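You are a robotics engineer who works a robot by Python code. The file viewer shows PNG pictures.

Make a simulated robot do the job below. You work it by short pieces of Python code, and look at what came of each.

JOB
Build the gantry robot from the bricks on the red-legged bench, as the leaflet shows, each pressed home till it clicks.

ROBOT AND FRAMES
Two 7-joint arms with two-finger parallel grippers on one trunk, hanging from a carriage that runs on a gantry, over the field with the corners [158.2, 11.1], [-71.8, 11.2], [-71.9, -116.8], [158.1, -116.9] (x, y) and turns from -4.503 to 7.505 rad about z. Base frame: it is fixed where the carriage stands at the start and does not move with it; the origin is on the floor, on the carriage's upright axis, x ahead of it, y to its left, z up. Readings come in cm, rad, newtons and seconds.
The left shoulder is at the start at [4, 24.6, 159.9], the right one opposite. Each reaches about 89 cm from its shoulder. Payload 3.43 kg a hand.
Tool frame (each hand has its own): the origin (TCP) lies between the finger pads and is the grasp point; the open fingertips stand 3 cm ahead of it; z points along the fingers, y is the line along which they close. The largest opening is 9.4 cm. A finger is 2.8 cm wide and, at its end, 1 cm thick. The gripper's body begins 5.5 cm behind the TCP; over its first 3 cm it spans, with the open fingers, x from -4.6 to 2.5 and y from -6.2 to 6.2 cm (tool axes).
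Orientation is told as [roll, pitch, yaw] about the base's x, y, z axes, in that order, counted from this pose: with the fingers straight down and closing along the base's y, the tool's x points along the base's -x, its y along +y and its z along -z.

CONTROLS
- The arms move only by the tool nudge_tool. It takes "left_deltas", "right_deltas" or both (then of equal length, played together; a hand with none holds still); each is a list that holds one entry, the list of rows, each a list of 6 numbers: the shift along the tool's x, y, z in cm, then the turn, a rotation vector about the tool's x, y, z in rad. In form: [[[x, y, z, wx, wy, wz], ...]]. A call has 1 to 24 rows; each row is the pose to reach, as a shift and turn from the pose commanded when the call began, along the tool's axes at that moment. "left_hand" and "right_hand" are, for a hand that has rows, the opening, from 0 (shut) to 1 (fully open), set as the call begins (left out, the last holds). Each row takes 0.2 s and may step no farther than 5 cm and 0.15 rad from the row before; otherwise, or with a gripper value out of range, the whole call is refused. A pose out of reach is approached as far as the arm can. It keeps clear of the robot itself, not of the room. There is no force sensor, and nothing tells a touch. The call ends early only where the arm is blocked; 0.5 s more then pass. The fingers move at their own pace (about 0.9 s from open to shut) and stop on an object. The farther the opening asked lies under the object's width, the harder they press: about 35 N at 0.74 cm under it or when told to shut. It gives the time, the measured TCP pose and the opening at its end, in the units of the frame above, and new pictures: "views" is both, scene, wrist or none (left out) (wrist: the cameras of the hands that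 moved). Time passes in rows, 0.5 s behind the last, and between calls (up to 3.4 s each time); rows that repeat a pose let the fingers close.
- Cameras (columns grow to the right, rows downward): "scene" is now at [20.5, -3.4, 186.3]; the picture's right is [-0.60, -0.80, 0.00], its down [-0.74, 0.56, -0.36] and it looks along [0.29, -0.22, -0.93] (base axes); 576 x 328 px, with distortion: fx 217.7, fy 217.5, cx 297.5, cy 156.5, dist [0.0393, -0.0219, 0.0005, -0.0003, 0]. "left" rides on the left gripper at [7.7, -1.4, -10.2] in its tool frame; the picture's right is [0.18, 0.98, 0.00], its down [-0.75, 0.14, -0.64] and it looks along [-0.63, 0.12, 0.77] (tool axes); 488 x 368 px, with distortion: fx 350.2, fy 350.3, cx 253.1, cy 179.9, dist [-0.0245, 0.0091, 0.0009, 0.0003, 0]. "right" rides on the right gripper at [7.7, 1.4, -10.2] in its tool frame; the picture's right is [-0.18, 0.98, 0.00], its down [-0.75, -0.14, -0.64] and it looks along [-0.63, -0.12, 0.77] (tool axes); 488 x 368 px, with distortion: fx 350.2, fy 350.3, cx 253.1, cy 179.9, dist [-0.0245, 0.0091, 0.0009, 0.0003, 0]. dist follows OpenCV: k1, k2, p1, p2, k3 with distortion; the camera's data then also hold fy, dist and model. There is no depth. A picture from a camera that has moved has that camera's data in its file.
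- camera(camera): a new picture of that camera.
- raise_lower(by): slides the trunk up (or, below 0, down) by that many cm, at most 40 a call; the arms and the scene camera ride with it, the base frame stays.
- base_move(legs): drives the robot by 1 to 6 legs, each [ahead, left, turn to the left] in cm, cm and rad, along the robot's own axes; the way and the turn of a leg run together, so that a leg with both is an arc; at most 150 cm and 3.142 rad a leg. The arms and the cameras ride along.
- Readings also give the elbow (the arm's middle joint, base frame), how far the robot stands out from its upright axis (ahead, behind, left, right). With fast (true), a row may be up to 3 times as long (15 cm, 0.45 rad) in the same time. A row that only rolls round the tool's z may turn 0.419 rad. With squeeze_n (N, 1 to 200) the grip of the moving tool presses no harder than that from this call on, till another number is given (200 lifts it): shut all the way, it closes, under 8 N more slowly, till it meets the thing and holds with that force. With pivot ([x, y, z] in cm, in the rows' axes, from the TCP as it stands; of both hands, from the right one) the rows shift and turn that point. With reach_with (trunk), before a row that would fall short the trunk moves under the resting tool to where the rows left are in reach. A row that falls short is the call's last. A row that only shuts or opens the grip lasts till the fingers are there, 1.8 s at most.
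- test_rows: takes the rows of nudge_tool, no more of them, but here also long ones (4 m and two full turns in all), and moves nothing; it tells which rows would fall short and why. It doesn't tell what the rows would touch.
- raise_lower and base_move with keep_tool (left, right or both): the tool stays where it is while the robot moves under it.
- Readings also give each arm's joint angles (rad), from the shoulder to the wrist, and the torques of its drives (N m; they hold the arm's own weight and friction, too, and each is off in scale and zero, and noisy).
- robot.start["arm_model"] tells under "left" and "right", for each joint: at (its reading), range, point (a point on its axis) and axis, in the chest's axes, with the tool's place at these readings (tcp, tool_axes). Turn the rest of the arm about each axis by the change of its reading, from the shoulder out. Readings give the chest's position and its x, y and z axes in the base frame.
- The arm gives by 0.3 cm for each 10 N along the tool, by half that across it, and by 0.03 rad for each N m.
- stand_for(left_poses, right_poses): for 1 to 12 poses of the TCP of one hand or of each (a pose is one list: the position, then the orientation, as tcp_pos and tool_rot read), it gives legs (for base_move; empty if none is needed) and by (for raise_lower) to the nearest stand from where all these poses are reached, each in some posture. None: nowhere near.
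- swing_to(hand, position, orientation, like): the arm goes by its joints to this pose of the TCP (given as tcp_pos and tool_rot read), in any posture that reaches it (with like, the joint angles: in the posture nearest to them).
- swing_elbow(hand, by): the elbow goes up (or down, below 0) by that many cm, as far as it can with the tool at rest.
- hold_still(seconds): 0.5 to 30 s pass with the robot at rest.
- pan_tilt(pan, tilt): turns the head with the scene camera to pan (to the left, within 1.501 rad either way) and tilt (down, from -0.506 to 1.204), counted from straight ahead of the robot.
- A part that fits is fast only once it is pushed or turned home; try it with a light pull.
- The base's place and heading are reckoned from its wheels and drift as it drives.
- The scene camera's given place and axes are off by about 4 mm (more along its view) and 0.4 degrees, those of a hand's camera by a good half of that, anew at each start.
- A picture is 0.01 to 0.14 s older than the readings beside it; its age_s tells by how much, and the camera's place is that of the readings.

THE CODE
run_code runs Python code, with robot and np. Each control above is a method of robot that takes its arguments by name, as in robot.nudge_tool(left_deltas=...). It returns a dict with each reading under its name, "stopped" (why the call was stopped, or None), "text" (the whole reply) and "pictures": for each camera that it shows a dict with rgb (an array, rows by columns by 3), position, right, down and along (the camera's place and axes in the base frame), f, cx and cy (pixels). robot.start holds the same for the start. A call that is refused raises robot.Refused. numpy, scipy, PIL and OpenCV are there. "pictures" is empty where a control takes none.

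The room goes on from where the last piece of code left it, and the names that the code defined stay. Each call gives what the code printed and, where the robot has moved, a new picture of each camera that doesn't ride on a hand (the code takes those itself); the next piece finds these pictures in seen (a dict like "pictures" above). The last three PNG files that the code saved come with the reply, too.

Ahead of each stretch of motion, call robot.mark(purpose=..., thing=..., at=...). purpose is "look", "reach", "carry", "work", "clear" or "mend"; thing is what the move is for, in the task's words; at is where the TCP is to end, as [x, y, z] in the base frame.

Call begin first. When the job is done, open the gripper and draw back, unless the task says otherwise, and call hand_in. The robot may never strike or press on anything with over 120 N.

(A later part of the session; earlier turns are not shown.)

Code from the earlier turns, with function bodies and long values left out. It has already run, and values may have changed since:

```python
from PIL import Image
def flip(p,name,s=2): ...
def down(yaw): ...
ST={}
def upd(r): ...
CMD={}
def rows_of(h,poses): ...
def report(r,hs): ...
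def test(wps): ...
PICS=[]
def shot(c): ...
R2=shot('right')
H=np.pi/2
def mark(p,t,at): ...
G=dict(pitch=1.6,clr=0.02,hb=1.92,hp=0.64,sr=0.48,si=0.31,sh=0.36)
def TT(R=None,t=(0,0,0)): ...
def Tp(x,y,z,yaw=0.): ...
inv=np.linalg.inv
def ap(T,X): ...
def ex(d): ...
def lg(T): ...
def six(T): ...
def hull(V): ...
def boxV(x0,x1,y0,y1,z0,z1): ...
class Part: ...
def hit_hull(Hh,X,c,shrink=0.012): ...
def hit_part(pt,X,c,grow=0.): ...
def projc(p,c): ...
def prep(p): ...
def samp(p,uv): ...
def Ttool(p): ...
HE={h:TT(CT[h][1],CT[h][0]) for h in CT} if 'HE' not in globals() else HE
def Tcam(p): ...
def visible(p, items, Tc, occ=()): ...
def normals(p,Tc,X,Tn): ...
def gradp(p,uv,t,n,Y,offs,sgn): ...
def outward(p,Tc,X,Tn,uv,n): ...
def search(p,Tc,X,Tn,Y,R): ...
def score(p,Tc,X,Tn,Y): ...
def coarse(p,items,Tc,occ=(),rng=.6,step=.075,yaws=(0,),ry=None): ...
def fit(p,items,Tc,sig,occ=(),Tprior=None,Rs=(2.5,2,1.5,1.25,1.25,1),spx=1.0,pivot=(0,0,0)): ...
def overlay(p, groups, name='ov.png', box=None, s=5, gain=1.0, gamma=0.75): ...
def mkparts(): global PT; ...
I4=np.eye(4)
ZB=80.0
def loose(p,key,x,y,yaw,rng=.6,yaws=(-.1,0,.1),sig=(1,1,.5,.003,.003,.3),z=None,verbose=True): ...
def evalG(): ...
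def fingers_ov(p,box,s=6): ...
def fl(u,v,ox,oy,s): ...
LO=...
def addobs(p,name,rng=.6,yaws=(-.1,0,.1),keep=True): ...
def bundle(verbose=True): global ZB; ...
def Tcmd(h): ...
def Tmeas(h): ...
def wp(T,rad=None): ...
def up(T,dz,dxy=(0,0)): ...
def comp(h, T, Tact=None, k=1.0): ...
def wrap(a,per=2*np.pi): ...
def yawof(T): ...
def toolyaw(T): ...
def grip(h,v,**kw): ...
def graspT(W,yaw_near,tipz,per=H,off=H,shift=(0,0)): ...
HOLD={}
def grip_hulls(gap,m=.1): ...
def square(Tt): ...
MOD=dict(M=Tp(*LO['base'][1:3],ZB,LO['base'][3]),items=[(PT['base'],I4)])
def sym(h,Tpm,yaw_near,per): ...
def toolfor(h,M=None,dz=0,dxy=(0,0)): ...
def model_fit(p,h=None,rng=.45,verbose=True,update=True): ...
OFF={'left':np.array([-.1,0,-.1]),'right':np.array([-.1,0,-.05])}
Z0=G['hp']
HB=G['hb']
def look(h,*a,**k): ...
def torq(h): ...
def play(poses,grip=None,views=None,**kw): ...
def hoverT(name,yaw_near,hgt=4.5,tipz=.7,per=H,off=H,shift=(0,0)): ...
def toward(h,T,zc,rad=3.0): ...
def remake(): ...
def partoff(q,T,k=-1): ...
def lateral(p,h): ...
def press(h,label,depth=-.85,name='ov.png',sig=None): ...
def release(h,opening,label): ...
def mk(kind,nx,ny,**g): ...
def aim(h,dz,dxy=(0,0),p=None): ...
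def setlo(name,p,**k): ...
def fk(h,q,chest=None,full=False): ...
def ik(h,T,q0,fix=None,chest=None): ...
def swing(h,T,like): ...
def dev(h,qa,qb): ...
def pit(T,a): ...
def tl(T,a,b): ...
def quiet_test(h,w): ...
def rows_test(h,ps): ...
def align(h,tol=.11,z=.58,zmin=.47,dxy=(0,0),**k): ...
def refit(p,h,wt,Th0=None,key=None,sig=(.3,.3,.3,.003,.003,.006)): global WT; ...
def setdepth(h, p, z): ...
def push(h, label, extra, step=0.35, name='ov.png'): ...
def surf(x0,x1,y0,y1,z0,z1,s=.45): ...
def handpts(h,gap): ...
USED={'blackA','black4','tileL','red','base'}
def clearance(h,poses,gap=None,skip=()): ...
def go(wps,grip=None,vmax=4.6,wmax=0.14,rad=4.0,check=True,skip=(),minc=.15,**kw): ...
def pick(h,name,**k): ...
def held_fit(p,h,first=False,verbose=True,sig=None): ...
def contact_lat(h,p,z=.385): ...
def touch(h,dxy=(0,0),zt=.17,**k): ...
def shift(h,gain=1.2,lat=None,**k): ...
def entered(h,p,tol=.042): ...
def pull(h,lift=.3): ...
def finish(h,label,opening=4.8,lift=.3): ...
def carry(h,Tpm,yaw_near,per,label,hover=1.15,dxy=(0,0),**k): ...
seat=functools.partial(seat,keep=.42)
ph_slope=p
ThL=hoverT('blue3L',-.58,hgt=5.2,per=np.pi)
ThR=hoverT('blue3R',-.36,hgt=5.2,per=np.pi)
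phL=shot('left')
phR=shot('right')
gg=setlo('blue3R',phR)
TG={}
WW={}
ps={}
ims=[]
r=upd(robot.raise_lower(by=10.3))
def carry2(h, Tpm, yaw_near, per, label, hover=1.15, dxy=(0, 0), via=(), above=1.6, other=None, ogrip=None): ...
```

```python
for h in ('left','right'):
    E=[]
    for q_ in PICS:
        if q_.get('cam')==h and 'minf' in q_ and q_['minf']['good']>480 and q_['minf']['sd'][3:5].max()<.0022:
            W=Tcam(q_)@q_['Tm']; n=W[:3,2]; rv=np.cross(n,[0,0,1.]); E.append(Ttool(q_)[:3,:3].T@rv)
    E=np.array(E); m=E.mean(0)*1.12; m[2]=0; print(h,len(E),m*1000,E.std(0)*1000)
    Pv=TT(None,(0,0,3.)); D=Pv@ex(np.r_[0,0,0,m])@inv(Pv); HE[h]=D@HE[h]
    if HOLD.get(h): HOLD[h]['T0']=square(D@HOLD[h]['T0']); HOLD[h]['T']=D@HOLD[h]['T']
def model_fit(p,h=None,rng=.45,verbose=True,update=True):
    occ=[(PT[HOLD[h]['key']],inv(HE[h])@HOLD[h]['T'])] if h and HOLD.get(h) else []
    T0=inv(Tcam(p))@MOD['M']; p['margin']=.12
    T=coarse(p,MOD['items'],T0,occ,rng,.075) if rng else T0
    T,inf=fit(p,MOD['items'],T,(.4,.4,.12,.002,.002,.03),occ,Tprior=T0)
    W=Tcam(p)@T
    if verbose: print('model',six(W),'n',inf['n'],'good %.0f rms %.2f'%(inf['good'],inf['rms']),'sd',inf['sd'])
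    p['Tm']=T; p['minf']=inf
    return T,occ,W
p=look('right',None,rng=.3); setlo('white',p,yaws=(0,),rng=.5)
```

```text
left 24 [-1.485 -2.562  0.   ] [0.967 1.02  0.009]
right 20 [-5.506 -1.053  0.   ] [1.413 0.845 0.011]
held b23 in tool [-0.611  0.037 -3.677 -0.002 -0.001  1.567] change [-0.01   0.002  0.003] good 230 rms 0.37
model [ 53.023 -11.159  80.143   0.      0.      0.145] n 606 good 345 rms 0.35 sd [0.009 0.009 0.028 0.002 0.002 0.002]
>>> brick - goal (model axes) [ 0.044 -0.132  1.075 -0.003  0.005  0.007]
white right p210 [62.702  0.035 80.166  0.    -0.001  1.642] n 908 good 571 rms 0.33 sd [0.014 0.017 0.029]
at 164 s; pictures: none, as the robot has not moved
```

```python
p=seat('right','blue 2x3 brick',1.0)
```

```text
right t=164.7 pos [ 59.47 -10.35  90.58] rot [-0.003  0.004  0.146] gap 3.04 err [-0.171 -0.29   0.23 ] [-0.003  0.002  0.001] chest 141.64 stopped None
held b23 in tool [-0.632  0.038 -3.649 -0.001 -0.     1.567] change [0.002 0.021 0.028] good 211 rms 0.43
model [ 53.214 -11.197  80.108   0.      0.      0.144] n 619 good 357 rms 0.36 sd [0.009 0.009 0.025 0.002 0.002 0.002]
>>> brick - goal (model axes) [ 0.066 -0.032  0.426 -0.003  0.003 -0.002]
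    in contact: lateral [ 0.088 -0.036] torque change [-1.26  0.3  -0.17 -2.92 -0.09  0.5   0.06]
right t=165.6 pos [ 59.33 -10.35  90.42] rot [-0.005  0.007  0.148] gap 3.04 err [-0.199 -0.317  0.07 ] [-0.006  0.005  0.003] chest 141.63 stopped None
held b23 in tool [-0.631  0.038 -3.653 -0.001 -0.001  1.567] change [-0.    -0.001 -0.003] good 208 rms 0.43
model [ 53.164 -11.228  80.04    0.      0.      0.143] n 634 good 359 rms 0.37 sd [0.009 0.009 0.025 0.002 0.002 0.002]
>>> brick - goal (model axes) [-0.029  0.011  0.333 -0.005  0.006  0.002]
    in contact: lateral [-0.058  0.017] torque change [-0.33 -0.46 -0.06 -1.35 -0.02  0.32  0.03]
right t=166.5 pos [ 59.37 -10.32  90.49] rot [-0.004  0.008  0.147] gap 3.04 err [-0.231 -0.278  0.14 ] [-0.005  0.006  0.002] chest 141.63 stopped None
held b23 in tool [-0.632  0.039 -3.65  -0.001 -0.001  1.567] change [0.001 0.002 0.002] good 205 rms 0.44
model [ 53.191 -11.174  80.103   0.      0.      0.139] n 631 good 360 rms 0.36 sd [0.009 0.009 0.025 0.002 0.002 0.002]
>>> brick - goal (model axes) [-0.024  0.009  0.342 -0.004  0.007  0.004]
    in contact: lateral [-0.048  0.014] torque change [ 0.36 -0.58 -0.53 -0.83  0.    0.17  0.06]
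right t=167.6 pos [ 59.52 -10.18  90.43] rot [-0.004  0.006  0.142] gap 3.04 err [-0.14  -0.127  0.08 ] [-0.005  0.004  0.002] chest 141.62 stopped None
held b23 in tool [-0.631  0.038 -3.652 -0.001 -0.001  1.567] change [-0.001 -0.002 -0.002] good 206 rms 0.44
model [ 53.349 -11.005  80.037   0.      0.      0.135] n 631 good 365 rms 0.36 sd [0.009 0.009 0.025 0.002 0.002 0.001]
>>> brick - goal (model axes) [-0.028  0.008  0.345 -0.004  0.005  0.004]
    in contact: lateral [-0.05   0.012] torque change [-0.76  0.13  0.18 -0.72  0.1  -0.02  0.09]
Traceback (most recent call last):
  File "code76", line 2, in <module>
    p=seat('right','blue 2x3 brick',1.0)
  File "code60", line 12, in seat
    assert entered(h,p),'not on the studs'
           ~~~~~~~^^^^^
AssertionError: not on the studs
at 168 s; pictures: scene, ov.png
```

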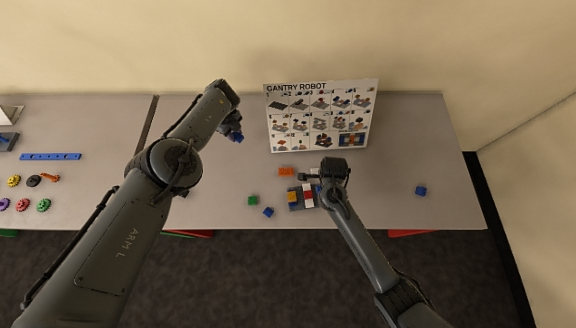

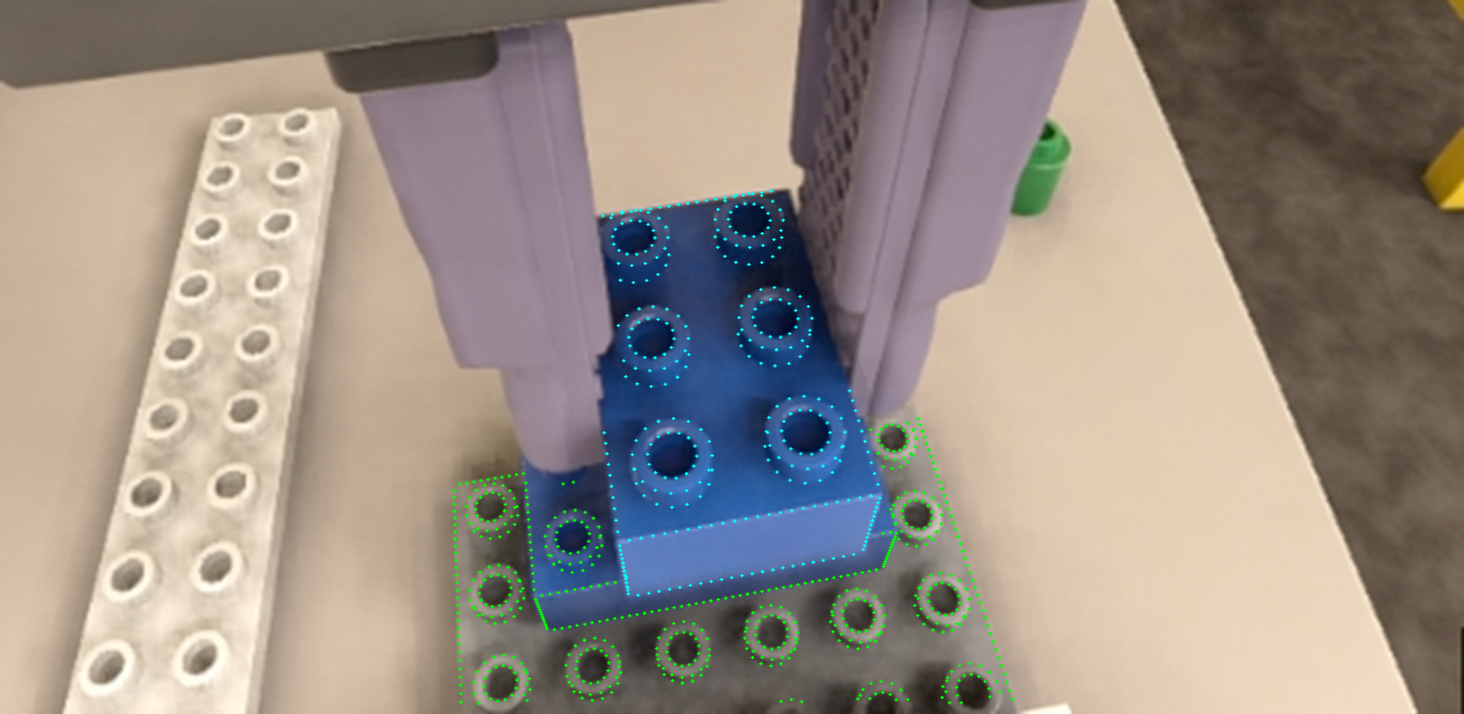

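```python
def entered(h,p,prev=None):
    if np.hypot(*contact_lat(h,p,.36))<.045: return True
    if p['d'][2]<.35 and np.hypot(*p['d'][:2])<.045: return True
    if prev is not None and prev['d'][2]-p['d'][2]>.04 and np.hypot(*contact_lat(h,p,.35))<.08: return True
    return False
def seat(h,label,extra=1.0,dxy=(0,0),keep=.42,**k):
    dev=HOLD[h]['p']['d'][:2]-HOLD[h]['dxy']
    p=touch(h,np.array(dxy)+np.clip(keep*dev,-.14,.14),**k); prev=None
    for i in range(2):
        if entered(h,p,prev): break
        assert p['d'][2]<.55,'stands too high'
        prev=p; p=shift(h,**k)
    assert entered(h,p,prev),'not on the studs'
    return push(h,label,extra)
p=push('right','blue 2x3 brick',1.0)
```

```text
right t=168.4 pos [ 59.42 -10.19  90.23] rot [-0.001  0.002  0.14 ] gap 3.04 err [-0.24  -0.137  0.88 ] [-0.001  0.001 -0.   ] chest 141.75 stopped None
held b23 in tool [-0.63   0.034 -3.652 -0.001 -0.     1.568] change [-0.004 -0.     0.001] good 205 rms 0.43
model [ 53.268 -11.04   80.171   0.      0.      0.138] n 649 good 376 rms 0.36 sd [0.008 0.008 0.024 0.002 0.002 0.001]
>>> brick - goal (model axes) [-0.029  0.028  0.01  -0.001  0.001 -0.001]
torque change [-3.68  1.51 -0.62 -5.67 -0.16  1.17 -0.04]
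at 168 s; pictures: scene, ov.png
```

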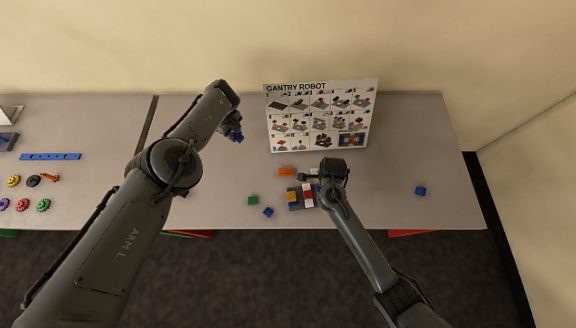

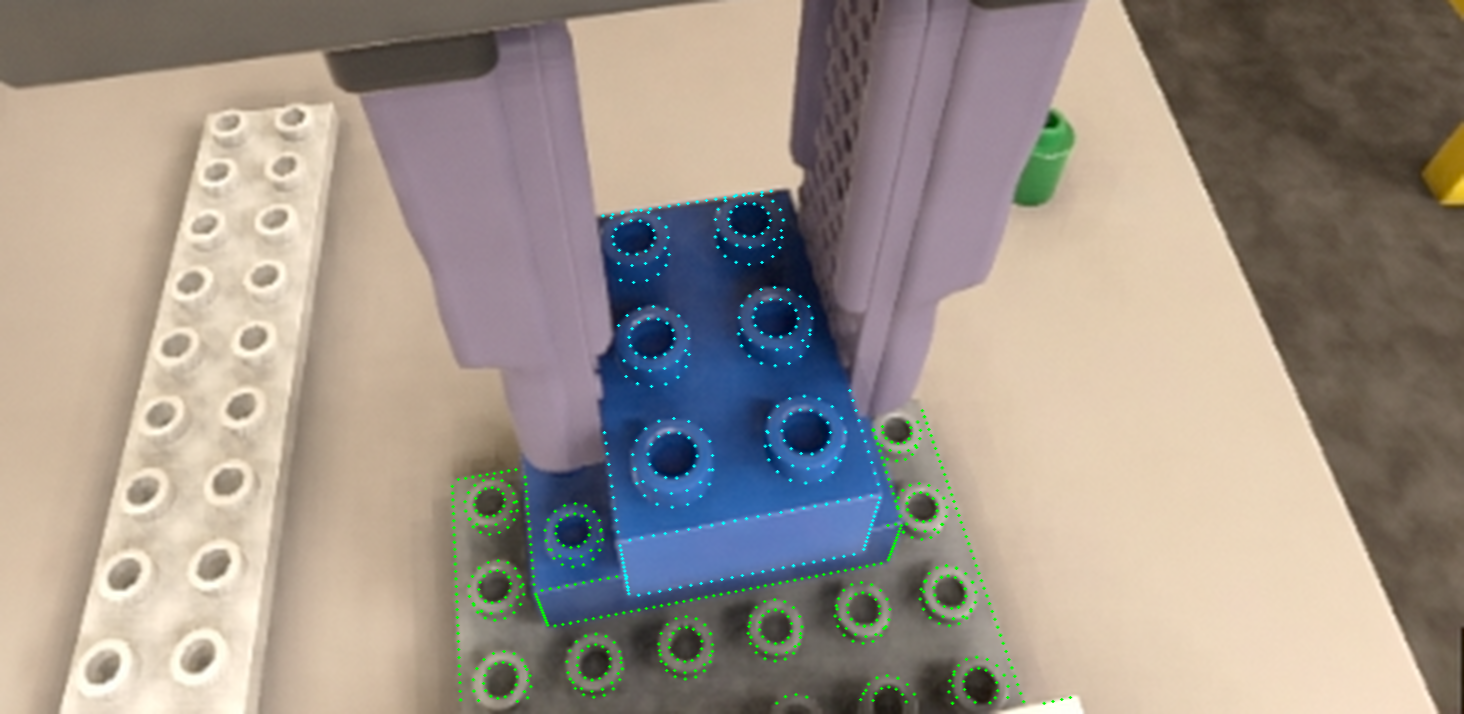

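```python
q=finish('right','blue 2x3 brick',opening=4.8)
Th=hoverT('white',.07,tipz=.14,per=np.pi,hgt=5.0); w=toward('right',Th,93.6,rad=2.)
carry2('left',Tp(-5.6,0,Z0+3*HB,H),.14,np.pi,'blue 2x3 brick',other={'right':w})
p=look('left',rng=.6); print(ST['r']['left_joint angles'])
```

```text
right t=169.2 pos [ 59.46 -10.22  90.41] rot [-0.001  0.002  0.14 ] gap 3.04 err [-0.2   -0.167 -0.07 ] [-0.001  0.001 -0.   ] chest 141.62 stopped None
PULL: hand rose 0.18 brick - goal [-0.023  0.03   0.013 -0.001  0.004 -0.001] good 390 of 376 HOLDS
right t=169.6 pos [ 59.38 -10.15  90.16] rot [0.001 0.004 0.14 ] gap 3.04 err [-0.28  -0.097  0.01 ] [ 0.001  0.003 -0.   ] chest 141.64 stopped None
right t=170.4 pos [ 59.35 -10.16  90.17] rot [0.001 0.004 0.14 ] gap 4.84 err [-0.31  -0.107  0.02 ] [ 0.001  0.003 -0.   ] chest 141.64 stopped None
released; model [ 53.203 -10.98   80.058   0.      0.      0.137] good 667 rms 0.36 | part offset [-0.028  0.02   0.035  0.     0.001 -0.004] rms 0.40
  clearance left [('model11', (0.75, 9.0)), ('model9', (2.67, 9.0)), ('model4', (3.16, 9.0))]
  clearance right [('model12', (0.67, 0.2)), ('model10', (1.0, 0.2)), ('model8', (2.74, 0.2))]
left t=172.8 pos [ 47.   -11.8   91.27] rot [-0.006 -0.002  0.136] gap 3.04 err [-0.247  0.049 -0.266] [-0.004 -0.002 -0.002] chest 142.01 stopped None
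right t=172.8 pos [62.68  0.12 88.18] rot [-0.001 -0.005  0.074] gap 4.84 err [-0.262 -0.195  0.004] [-0.001 -0.005  0.002] chest 142.01 stopped None
held b23 in tool [ 0.64  -0.024 -3.665  0.002 -0.     1.572] change [-0.006  0.009 -0.005] good 184 rms 0.38
model [ 53.297 -11.061  80.155  -0.001   0.      0.139] n 1042 good 552 rms 0.44 sd [0.009 0.008 0.018 0.001 0.001 0.001]
>>> brick - goal (model axes) [-0.094  0.083  1.049 -0.005 -0.001 -0.002]
[1.218, 0.171, -1.862, 1.388, -1.161, -0.271, 1.342]
at 173 s; pictures: scene, rel.png, ov.png
```

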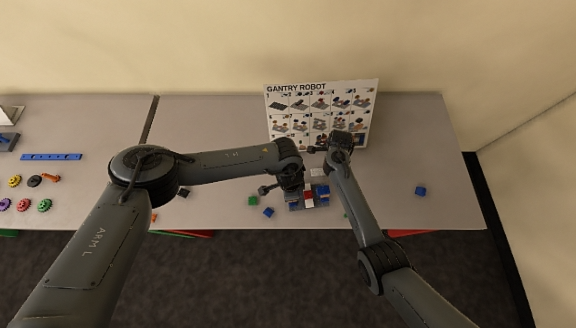

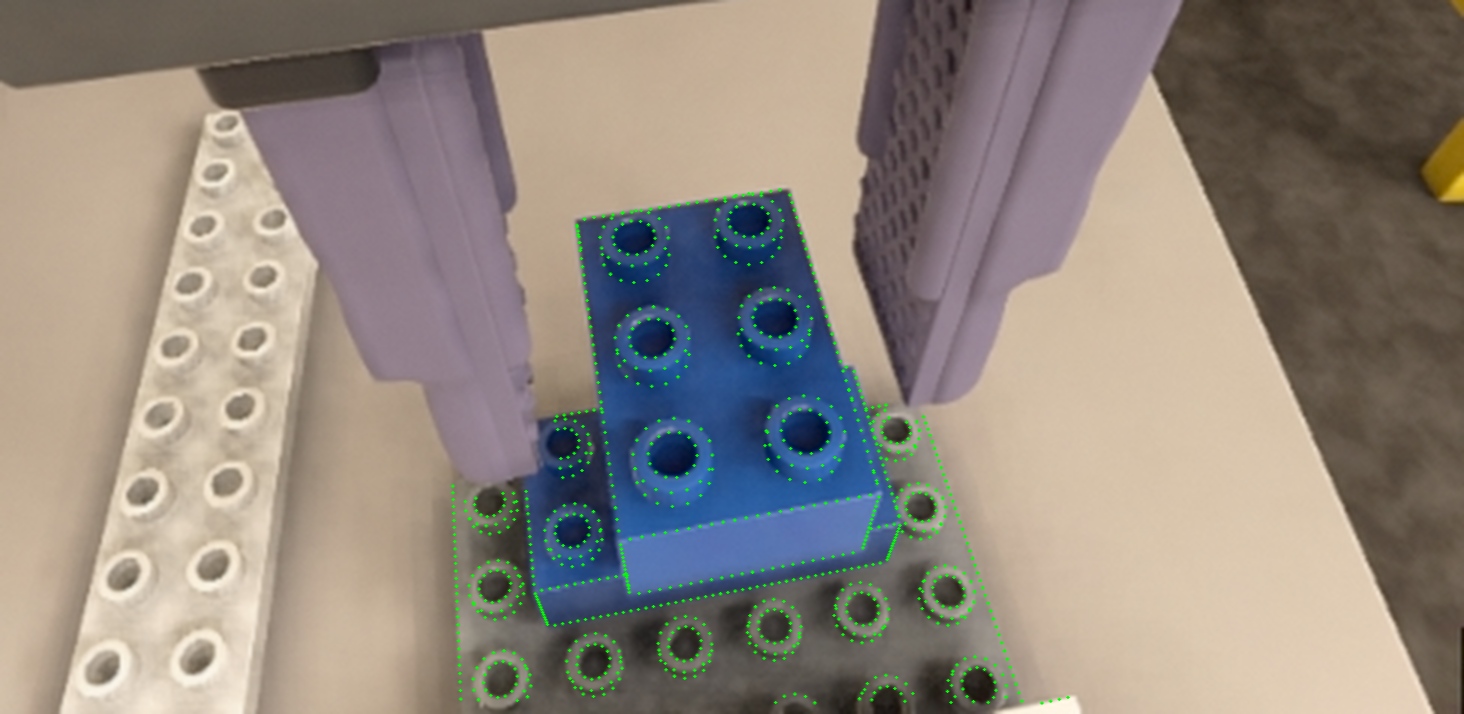

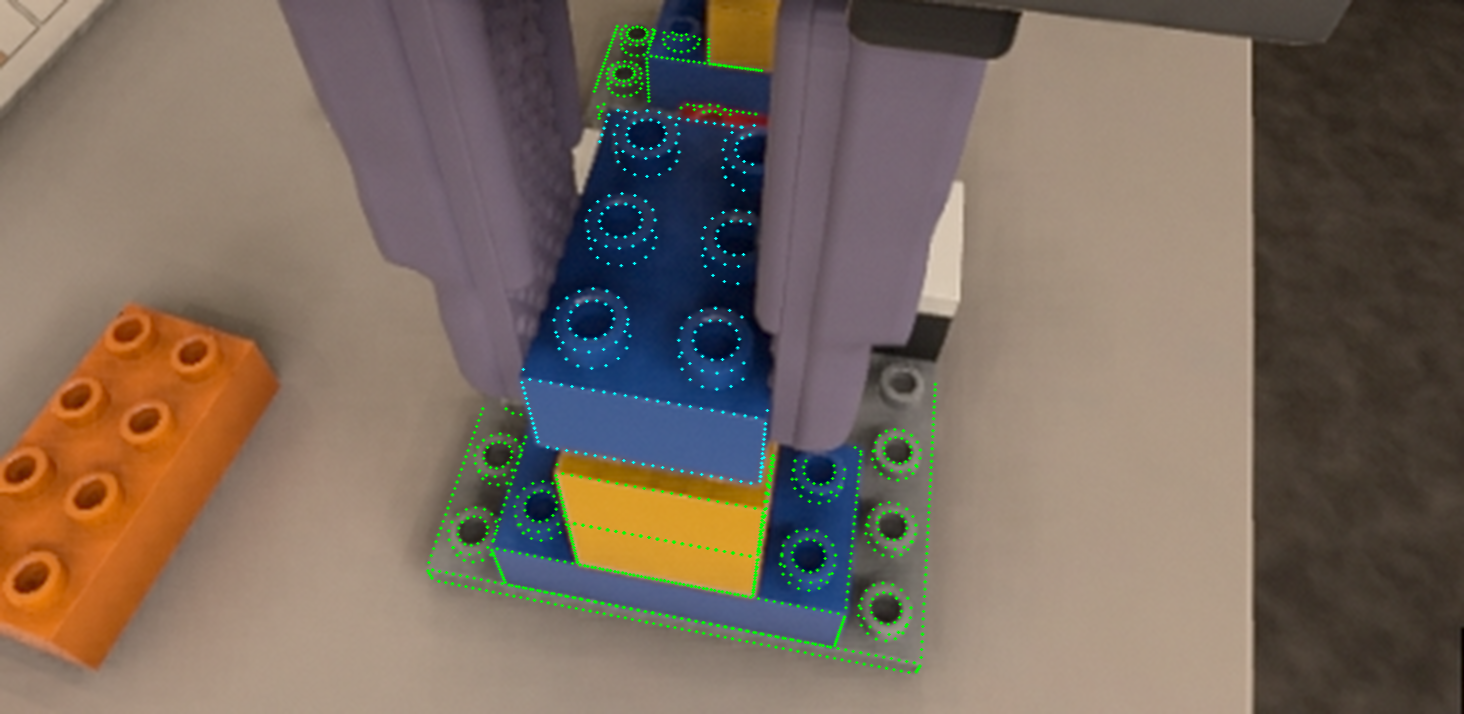

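```python
p=seat('left','blue 2x3 brick',1.0)
k,x,y,a=LO['slopeL']
for lip in (.4,.5,.56,.64,.72):
    G['lip']=lip; PT['slope']=Part('slope',2,2); print(lip,end=' '); loose(ph_slope,'slope',x,y,a,.3,(0,),sig=(1,1,.1,.002,.002,.3)); print(lip,end=' '); loose(R2,'slope',*LO['slopeR'][1:],.3,(0,),sig=(1,1,.1,.002,.002,.3))
```

```text
left t=173.8 pos [ 47.21 -11.89  90.69] rot [-0.007 -0.002  0.136] gap 3.04 err [-0.095 -0.002  0.034] [-0.005 -0.002 -0.004] chest 142.02 stopped None
held b23 in tool [ 0.635 -0.026 -3.657  0.002 -0.     1.571] change [-0.002  0.005  0.008] good 179 rms 0.39
model [ 53.4   -11.13   80.209  -0.001   0.001   0.139] n 1002 good 548 rms 0.42 sd [0.009 0.008 0.017 0.001 0.001 0.001]
>>> brick - goal (model axes) [ 0.001  0.043  0.422 -0.006 -0.001 -0.002]
    in contact: lateral [0.027 0.048] torque change [-2.39  0.22 -0.52 -1.07  0.13 -0.18 -0.03]
left t=174.6 pos [ 47.08 -11.89  90.58] rot [-0.007 -0.002  0.136] gap 3.04 err [-0.202  0.06  -0.076] [-0.005 -0.002 -0.004] chest 142.02 stopped None
held b23 in tool [ 0.638 -0.025 -3.66   0.002 -0.     1.572] change [ 0.001 -0.003 -0.003] good 173 rms 0.40
model [ 53.314 -11.145  80.067   0.001   0.001   0.14 ] n 1021 good 522 rms 0.48 sd [0.009 0.008 0.017 0.002 0.001 0.001]
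>>> brick - goal (model axes) [-0.041  0.085  0.448 -0.008 -0.002 -0.003]
    in contact: lateral [0.002 0.094] torque change [-2.64  0.71 -0.78 -0.78  0.09 -0.29 -0.05]
left t=175.5 pos [ 47.14 -12.02  90.41] rot [-0.007 -0.001  0.138] gap 3.04 err [-0.154  0.042 -0.246] [-0.005 -0.001 -0.002] chest 142.01 stopped None
held b23 in tool [ 0.644 -0.022 -3.668  0.001 -0.     1.571] change [ 0.003 -0.006 -0.008] good 175 rms 0.39
model [ 53.297 -11.144  79.962  -0.001   0.002   0.141] n 993 good 540 rms 0.41 sd [0.009 0.008 0.017 0.001 0.001 0.001]
>>> brick - goal (model axes) [ 0.017 -0.059  0.371 -0.005 -0.001 -0.003]
    in contact: lateral [ 0.008 -0.061] torque change [-1.81 -0.03 -0.54  0.7   0.11 -0.05  0.13]
left t=176.2 pos [ 47.16 -11.99  90.18] rot [-0.012 -0.002  0.139] gap 3.04 err [-0.134  0.072  0.524] [-0.01  -0.003 -0.001] chest 142.05 stopped None
held b23 in tool [ 0.651 -0.025 -3.673  0.001 -0.     1.572] change [-0.002 -0.007 -0.005] good 187 rms 0.33
model [ 53.338 -11.17   80.128   0.001   0.      0.145] n 922 good 462 rms 0.44 sd [0.009 0.008 0.018 0.002 0.001 0.001]
>>> brick - goal (model axes) [ 0.025  0.012 -0.02  -0.013 -0.001 -0.005]
torque change [-6.18  2.77 -3.72 -4.13  0.71 -1.02 -0.18]
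0.4 left slope [ 38.016 -17.441  80.123   0.     -0.      0.964] n 185 good 104 rms 0.41 sd [0.019 0.04  0.066]
0.4 right slope [98.881 -8.921 80.111  0.    -0.     2.724] n 257 good 173 rms 0.34 sd [0.02  0.032 0.075]
0.5 left slope [ 38.023 -17.439  80.134   0.     -0.      0.966] n 187 good 114 rms 0.38 sd [0.017 0.039 0.063]
0.5 right slope [98.871 -8.927 80.127  0.    -0.     2.726] n 259 good 173 rms 0.36 sd [0.02  0.031 0.074]
0.56 left slope [ 38.034 -17.44   80.149   0.     -0.001   0.965] n 187 good 123 rms 0.33 sd [0.016 0.037 0.061]
0.56 right slope [98.87  -8.928 80.129  0.    -0.     2.727] n 259 good 173 rms 0.37 sd [0.02  0.031 0.074]
0.64 left slope [ 38.049 -17.442  80.164   0.     -0.001   0.963] n 187 good 129 rms 0.26 sd [0.016 0.037 0.06 ]
0.64 right slope [98.871 -8.927 80.127  0.    -0.     2.727] n 259 good 172 rms 0.37 sd [0.02  0.032 0.074]
0.72 left slope [ 38.045 -17.446  80.148   0.     -0.      0.958] n 189 good 131 rms 0.30 sd [0.016 0.038 0.061]
0.72 right slope [98.877 -8.926 80.114  0.    -0.     2.727] n 261 good 171 rms 0.38 sd [0.02  0.032 0.073]
at 176 s; pictures: scene, ov.png
```

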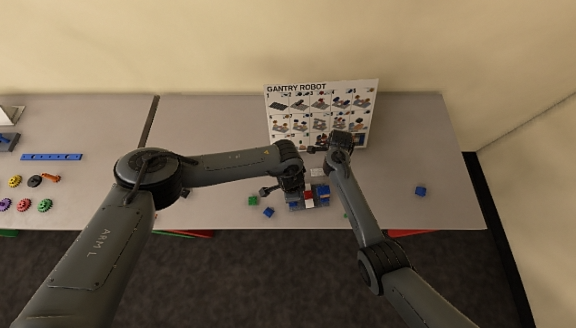

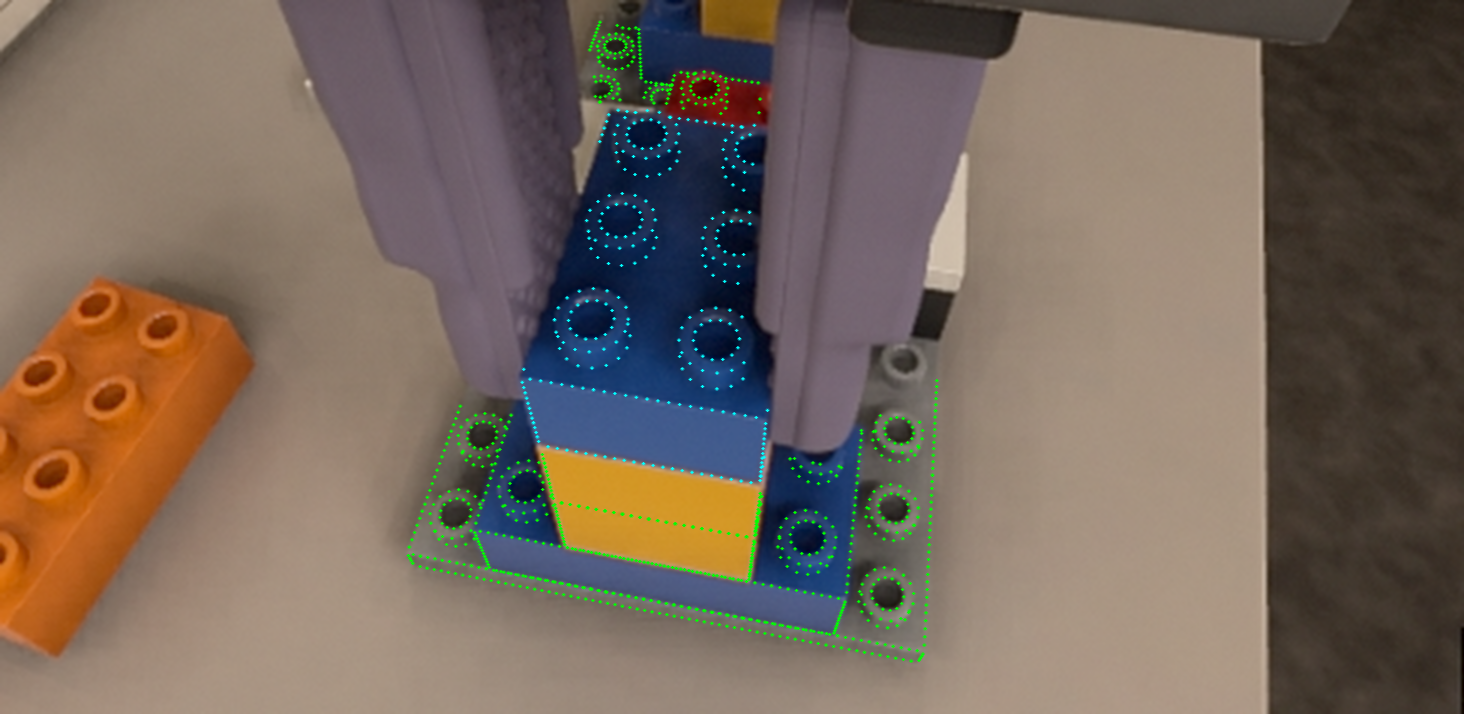

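```python
G['lip']=.64; PT['slope']=Part('slope',2,2); setlo('slopeL',ph_slope); setlo('orange',p,rng=.5)
q=finish('left','blue 2x3 brick',opening=4.8)
phR=shot('right'); gg=setlo('white',phR,yaws=(0,),rng=.5); overlay(phR,[gg],'a.png',(0,100,488,368),3)
for c in (.02,.035,.049):
    PT['tmp']=mk('plate',2,10,clr=c); print(c,end=' '); loose(phR,'tmp',*LO['white'][1:],.1,(0,),sig=(1,1,.3,.002,.002,.3))
```

```text
slopeL left slope [ 38.021 -17.436  80.119   0.     -0.001   0.962] n 187 good 129 rms 0.30 sd [0.013 0.03  0.047]
orange left b24 [44.346 -0.747 80.078 -0.     0.     1.579] n 367 good 232 rms 0.33 sd [0.027 0.012 0.035]
left t=177.0 pos [ 47.04 -11.8   90.64] rot [-0.009  0.001  0.136] gap 3.04 err [-0.254  0.262 -0.146] [-0.007  0.    -0.004] chest 141.99 stopped None
PULL: hand rose 0.46 brick - goal [-0.014  0.054  0.016 -0.016 -0.017 -0.007] good 538 of 462 HOLDS
left t=177.5 pos [ 47.2  -11.94  90.3 ] rot [-0.005 -0.002  0.136] gap 3.04 err [-0.094  0.122 -0.156] [-0.003 -0.002 -0.004] chest 142.01 stopped None
left t=178.3 pos [ 47.2  -11.94  90.31] rot [-0.006 -0.002  0.138] gap 4.82 err [-0.094  0.122 -0.146] [-0.004 -0.002 -0.002] chest 142.01 stopped None
released; model [ 53.368 -11.102  80.075  -0.     -0.      0.141] good 1029 rms 0.44 | part offset [-0.067 -0.008  0.055  0.     0.     0.002] rms 0.34
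white right p210 [62.774  0.024 80.155  0.001 -0.     1.64 ] n 843 good 491 rms 0.41 sd [0.005 0.014 0.026]
0.02 right tmp [62.779  0.023 80.142  0.001 -0.     1.639] n 846 good 598 rms 0.21 sd [0.004 0.014 0.025]
0.035 right tmp [62.758  0.026 80.185  0.002 -0.     1.639] n 844 good 591 rms 0.28 sd [0.004 0.015 0.027]
0.049 right tmp [62.756  0.027 80.191  0.002 -0.     1.64 ] n 842 good 532 rms 0.39 sd [0.005 0.016 0.029]
at 178 s; pictures: scene, rel.png, a.png
```

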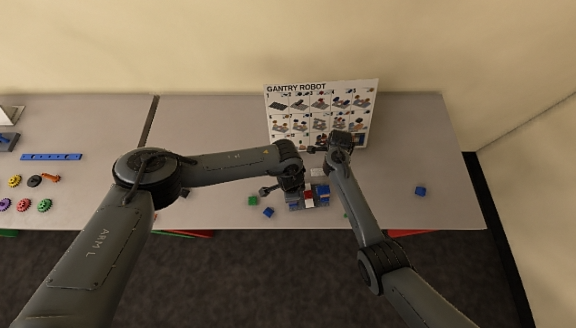

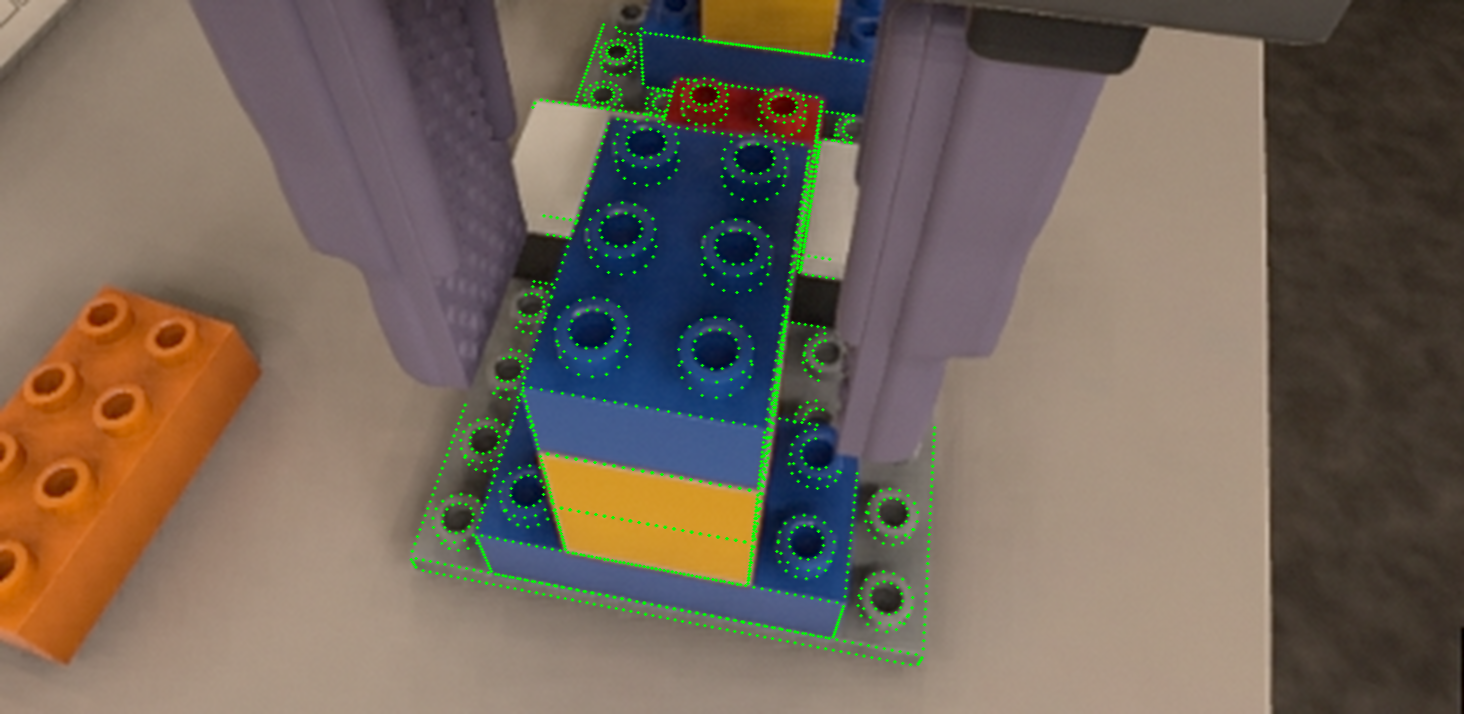

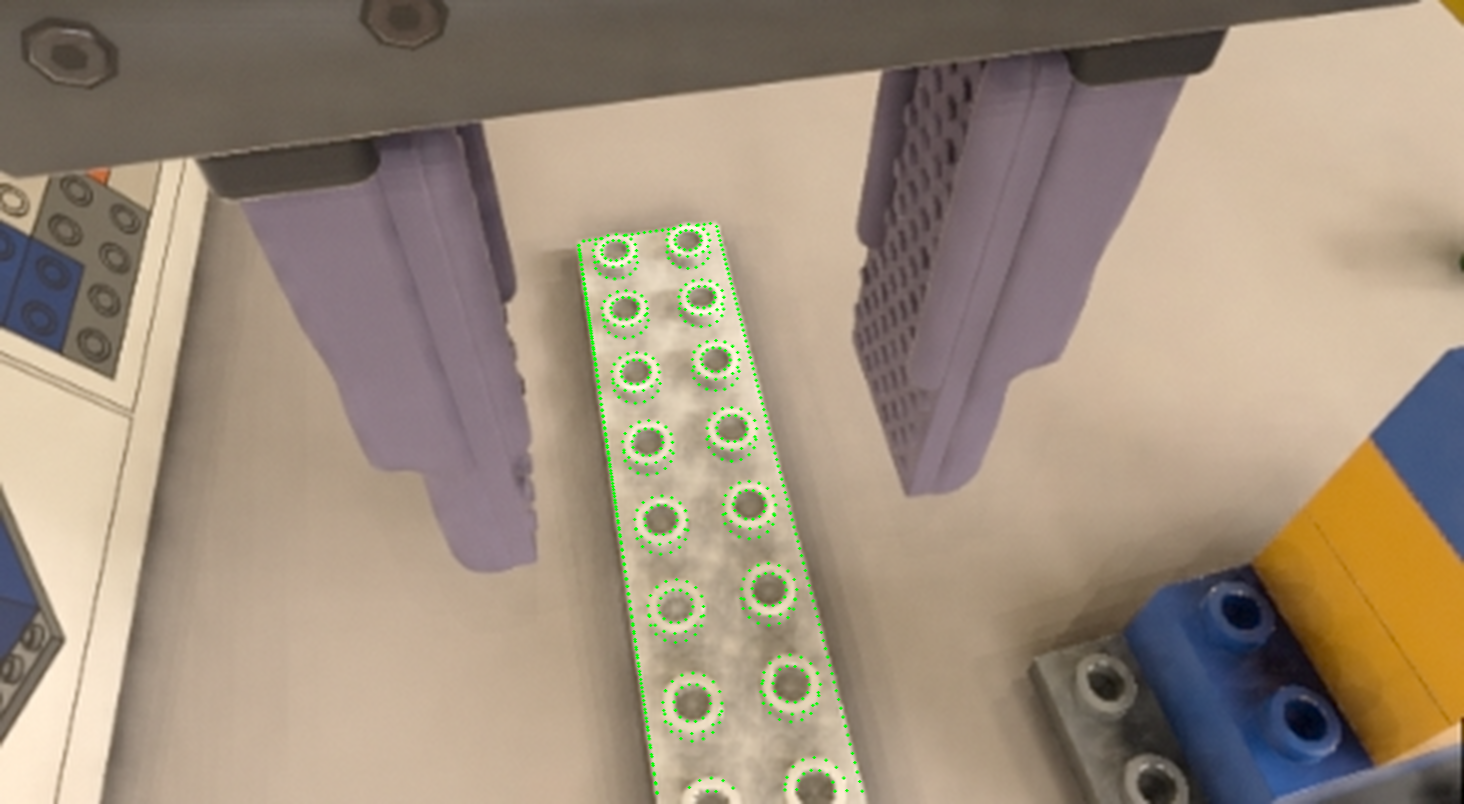

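```python
PT['p210']=mk('plate',2,10,clr=.021); PT['p22']=mk('plate',2,2,clr=.021); PT['base']=mk('plate',10,6,clr=.021); MOD['items'][0]=(PT['base'],I4); del PT['tmp']
Tw=TT(down(.96),[29.5,-17.4,91.5])
q=pick('right','white',tipz=.14,p=phR,per=np.pi,label='white 2x10 plate',other={'left':toward('left',Tw,93.8)})
```

```text
right p210 [62.785  0.023 80.132  0.    -0.     1.639] n 845 good 598 rms 0.21 sd [0.004 0.013 0.024]
  clearance right [('white', (0.73, 2.0)), ('model0', (1.66, 2.0)), ('model12', (2.04, 2.0))]
  clearance left [('model13', (0.79, 0.6)), ('model11', (1.13, 0.2)), ('model9', (2.82, 0.2))]
right t=180.5 pos [62.94 -0.13 83.36] rot [0.    0.006 0.065] gap 4.84 err [-0.136 -0.328  0.082] [-0.     0.006 -0.001] chest 141.89 stopped None
left t=180.5 pos [ 29.66 -17.25  91.61] rot [-0.001 -0.001  0.958] gap 4.82 err [-0.08  0.19 -0.15] [ 0.    -0.001 -0.002] chest 141.89 stopped None
at grasp, error [ 0.155 -0.153  0.088]
right t=181.3 pos [62.93 -0.11 83.35] rot [0.    0.006 0.065] gap 3.08 err [-0.146 -0.308  0.072] [-0.     0.006 -0.001] chest 141.89 stopped None
held p210 in tool [-0.046  0.026 -3.226 -0.005 -0.001  1.571] change [ 0.026 -0.003 -0.047] good 364 rms 0.27
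brick in world [62.863 -0.088 80.124  0.001 -0.001  1.636]
at 181 s; pictures: scene, held.png
```

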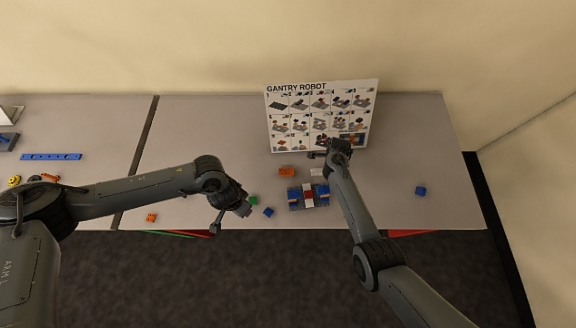

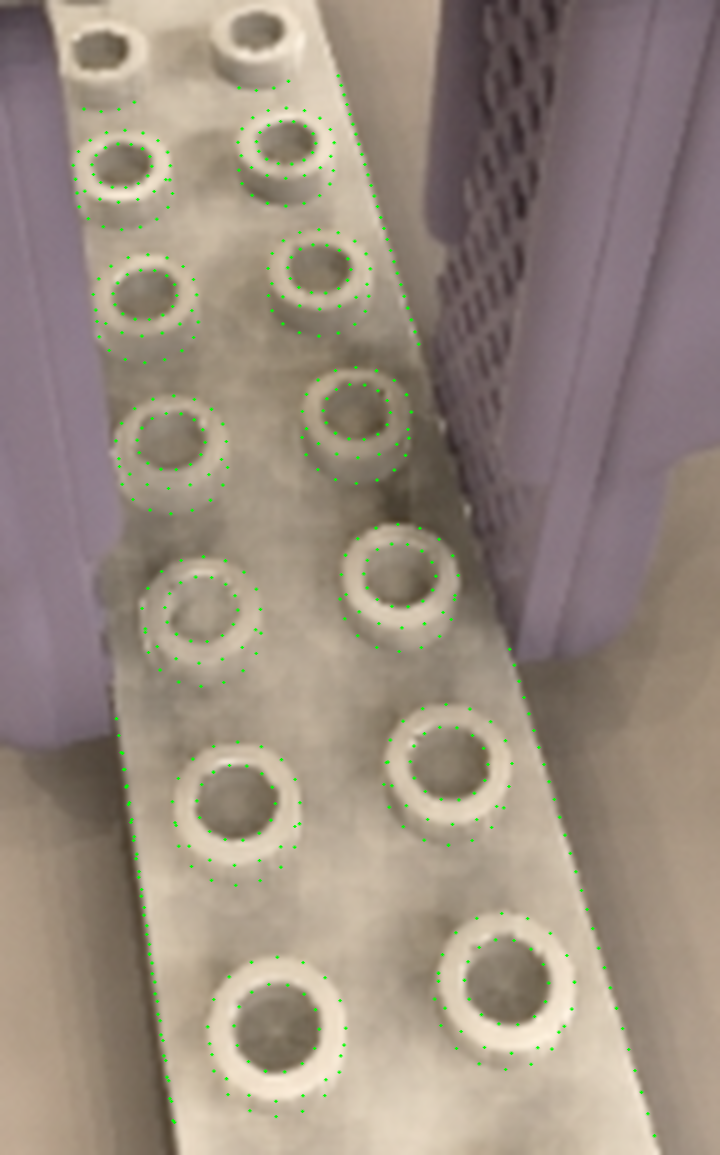

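```python
HOLD['right']['sig']=(.15,.15,.1,.015,.015,.01); HOLD['right']['dead']=.004
carry('right',Tp(0,0,Z0+4*HB,H),.14,np.pi,'white 2x10 plate',zc=94.3)
p=look('right',rng=.6,box=(0,100,488,368)); print(ST['r']['right_joint angles'],HOLD['right']['inf']['sd'])
```

```text
clearance right [('model12', (0.75, 7.0)), ('model13', (0.75, 7.0)), ('model0', (2.45, 0.2))]
right t=183.2 pos [ 53.39 -10.98  93.  ] rot [-0.003  0.002  0.144] gap 3.08 err [-0.282 -0.142  0.268] [-0.002 -0.003  0.003] chest 141.89 stopped None
held p210 in tool [-0.047  0.027 -3.214 -0.003 -0.002  1.571] change [0.001 0.001 0.012] good 343 rms 0.30
model [ 53.31  -10.92   80.164   0.     -0.      0.139] n 249 good 163 rms 0.30 sd [0.011 0.008 0.028 0.002 0.002 0.002]
>>> brick - goal (model axes) [ 0.019 -0.051  1.302 -0.001 -0.001  0.006]
[0.216, -0.017, -0.693, 1.541, 0.709, -1.768, 1.415] [0.005 0.015 0.024 0.004 0.006 0.001]
at 183 s; pictures: scene, ov.png
```

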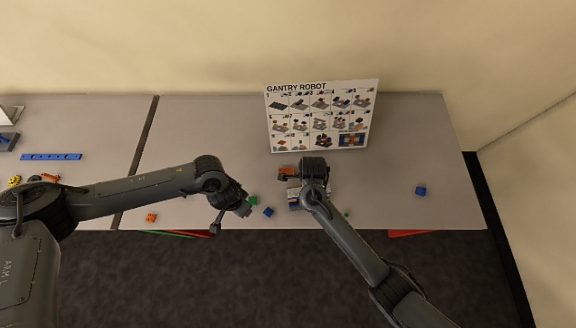

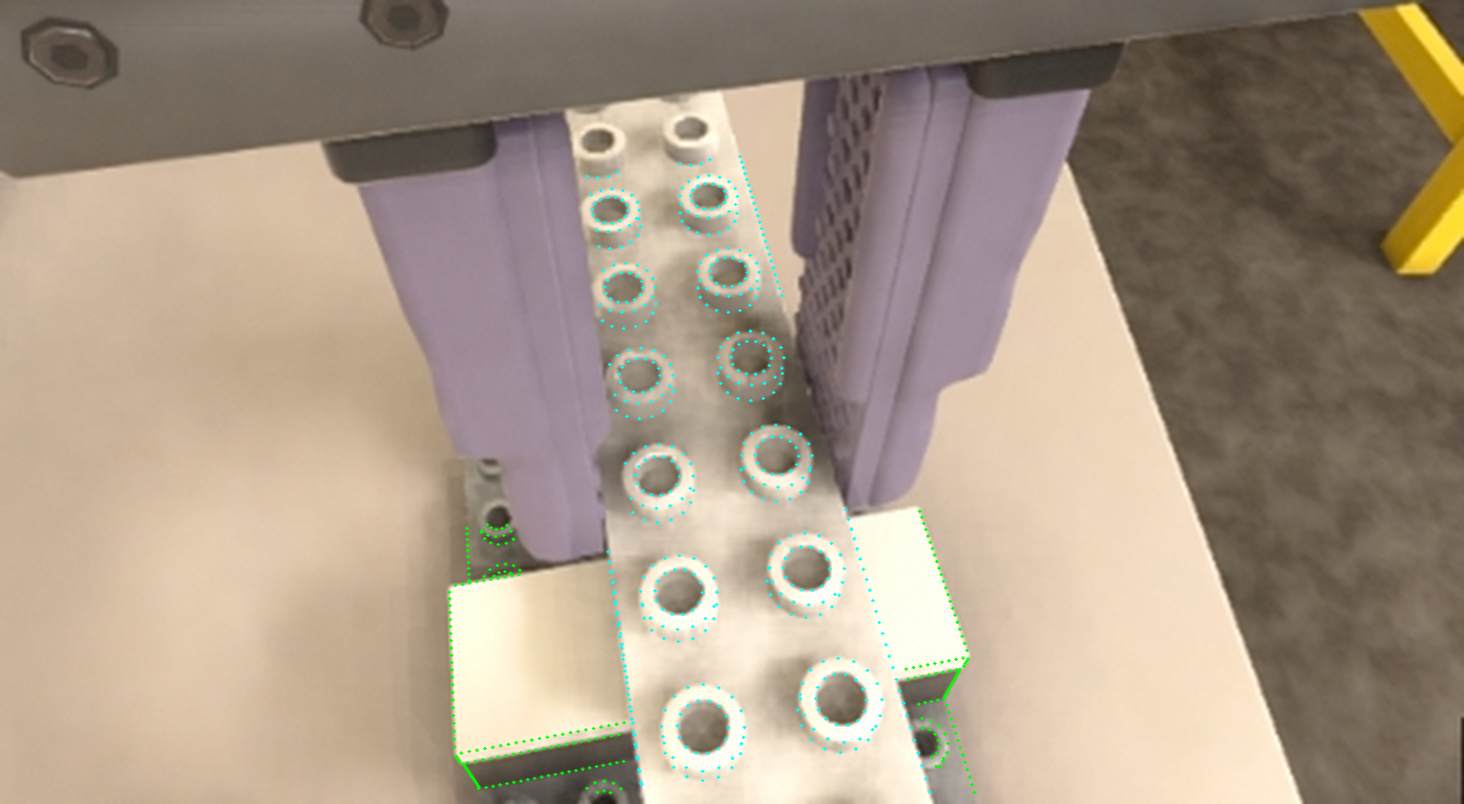

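```python
dev=p['d'][:2]; p=touch('right',.3*dev,box=(0,100,488,368))
pl=shot('left'); flip(pl,'left.png',2)
```

```text
right t=184.2 pos [ 53.51 -11.    92.08] rot [-0.005  0.008  0.134] gap 3.08 err [-0.141 -0.198  0.48 ] [-0.005  0.002 -0.001] chest 141.9 stopped None
held p210 in tool [-0.044  0.026 -3.218 -0.003 -0.002  1.571] change [-0.001 -0.003 -0.004] good 348 rms 0.29
model [ 53.414 -11.043  80.148   0.     -0.      0.139] n 269 good 179 rms 0.31 sd [0.01  0.007 0.026 0.002 0.002 0.002]
>>> brick - goal (model axes) [ 0.032  0.04   0.394 -0.003  0.005 -0.005]
    in contact: lateral [0.038 0.039] torque change [-3.03  0.92 -1.   -2.75  0.05  0.16  0.03]
at 184 s; pictures: scene, ov.png, left.png
```

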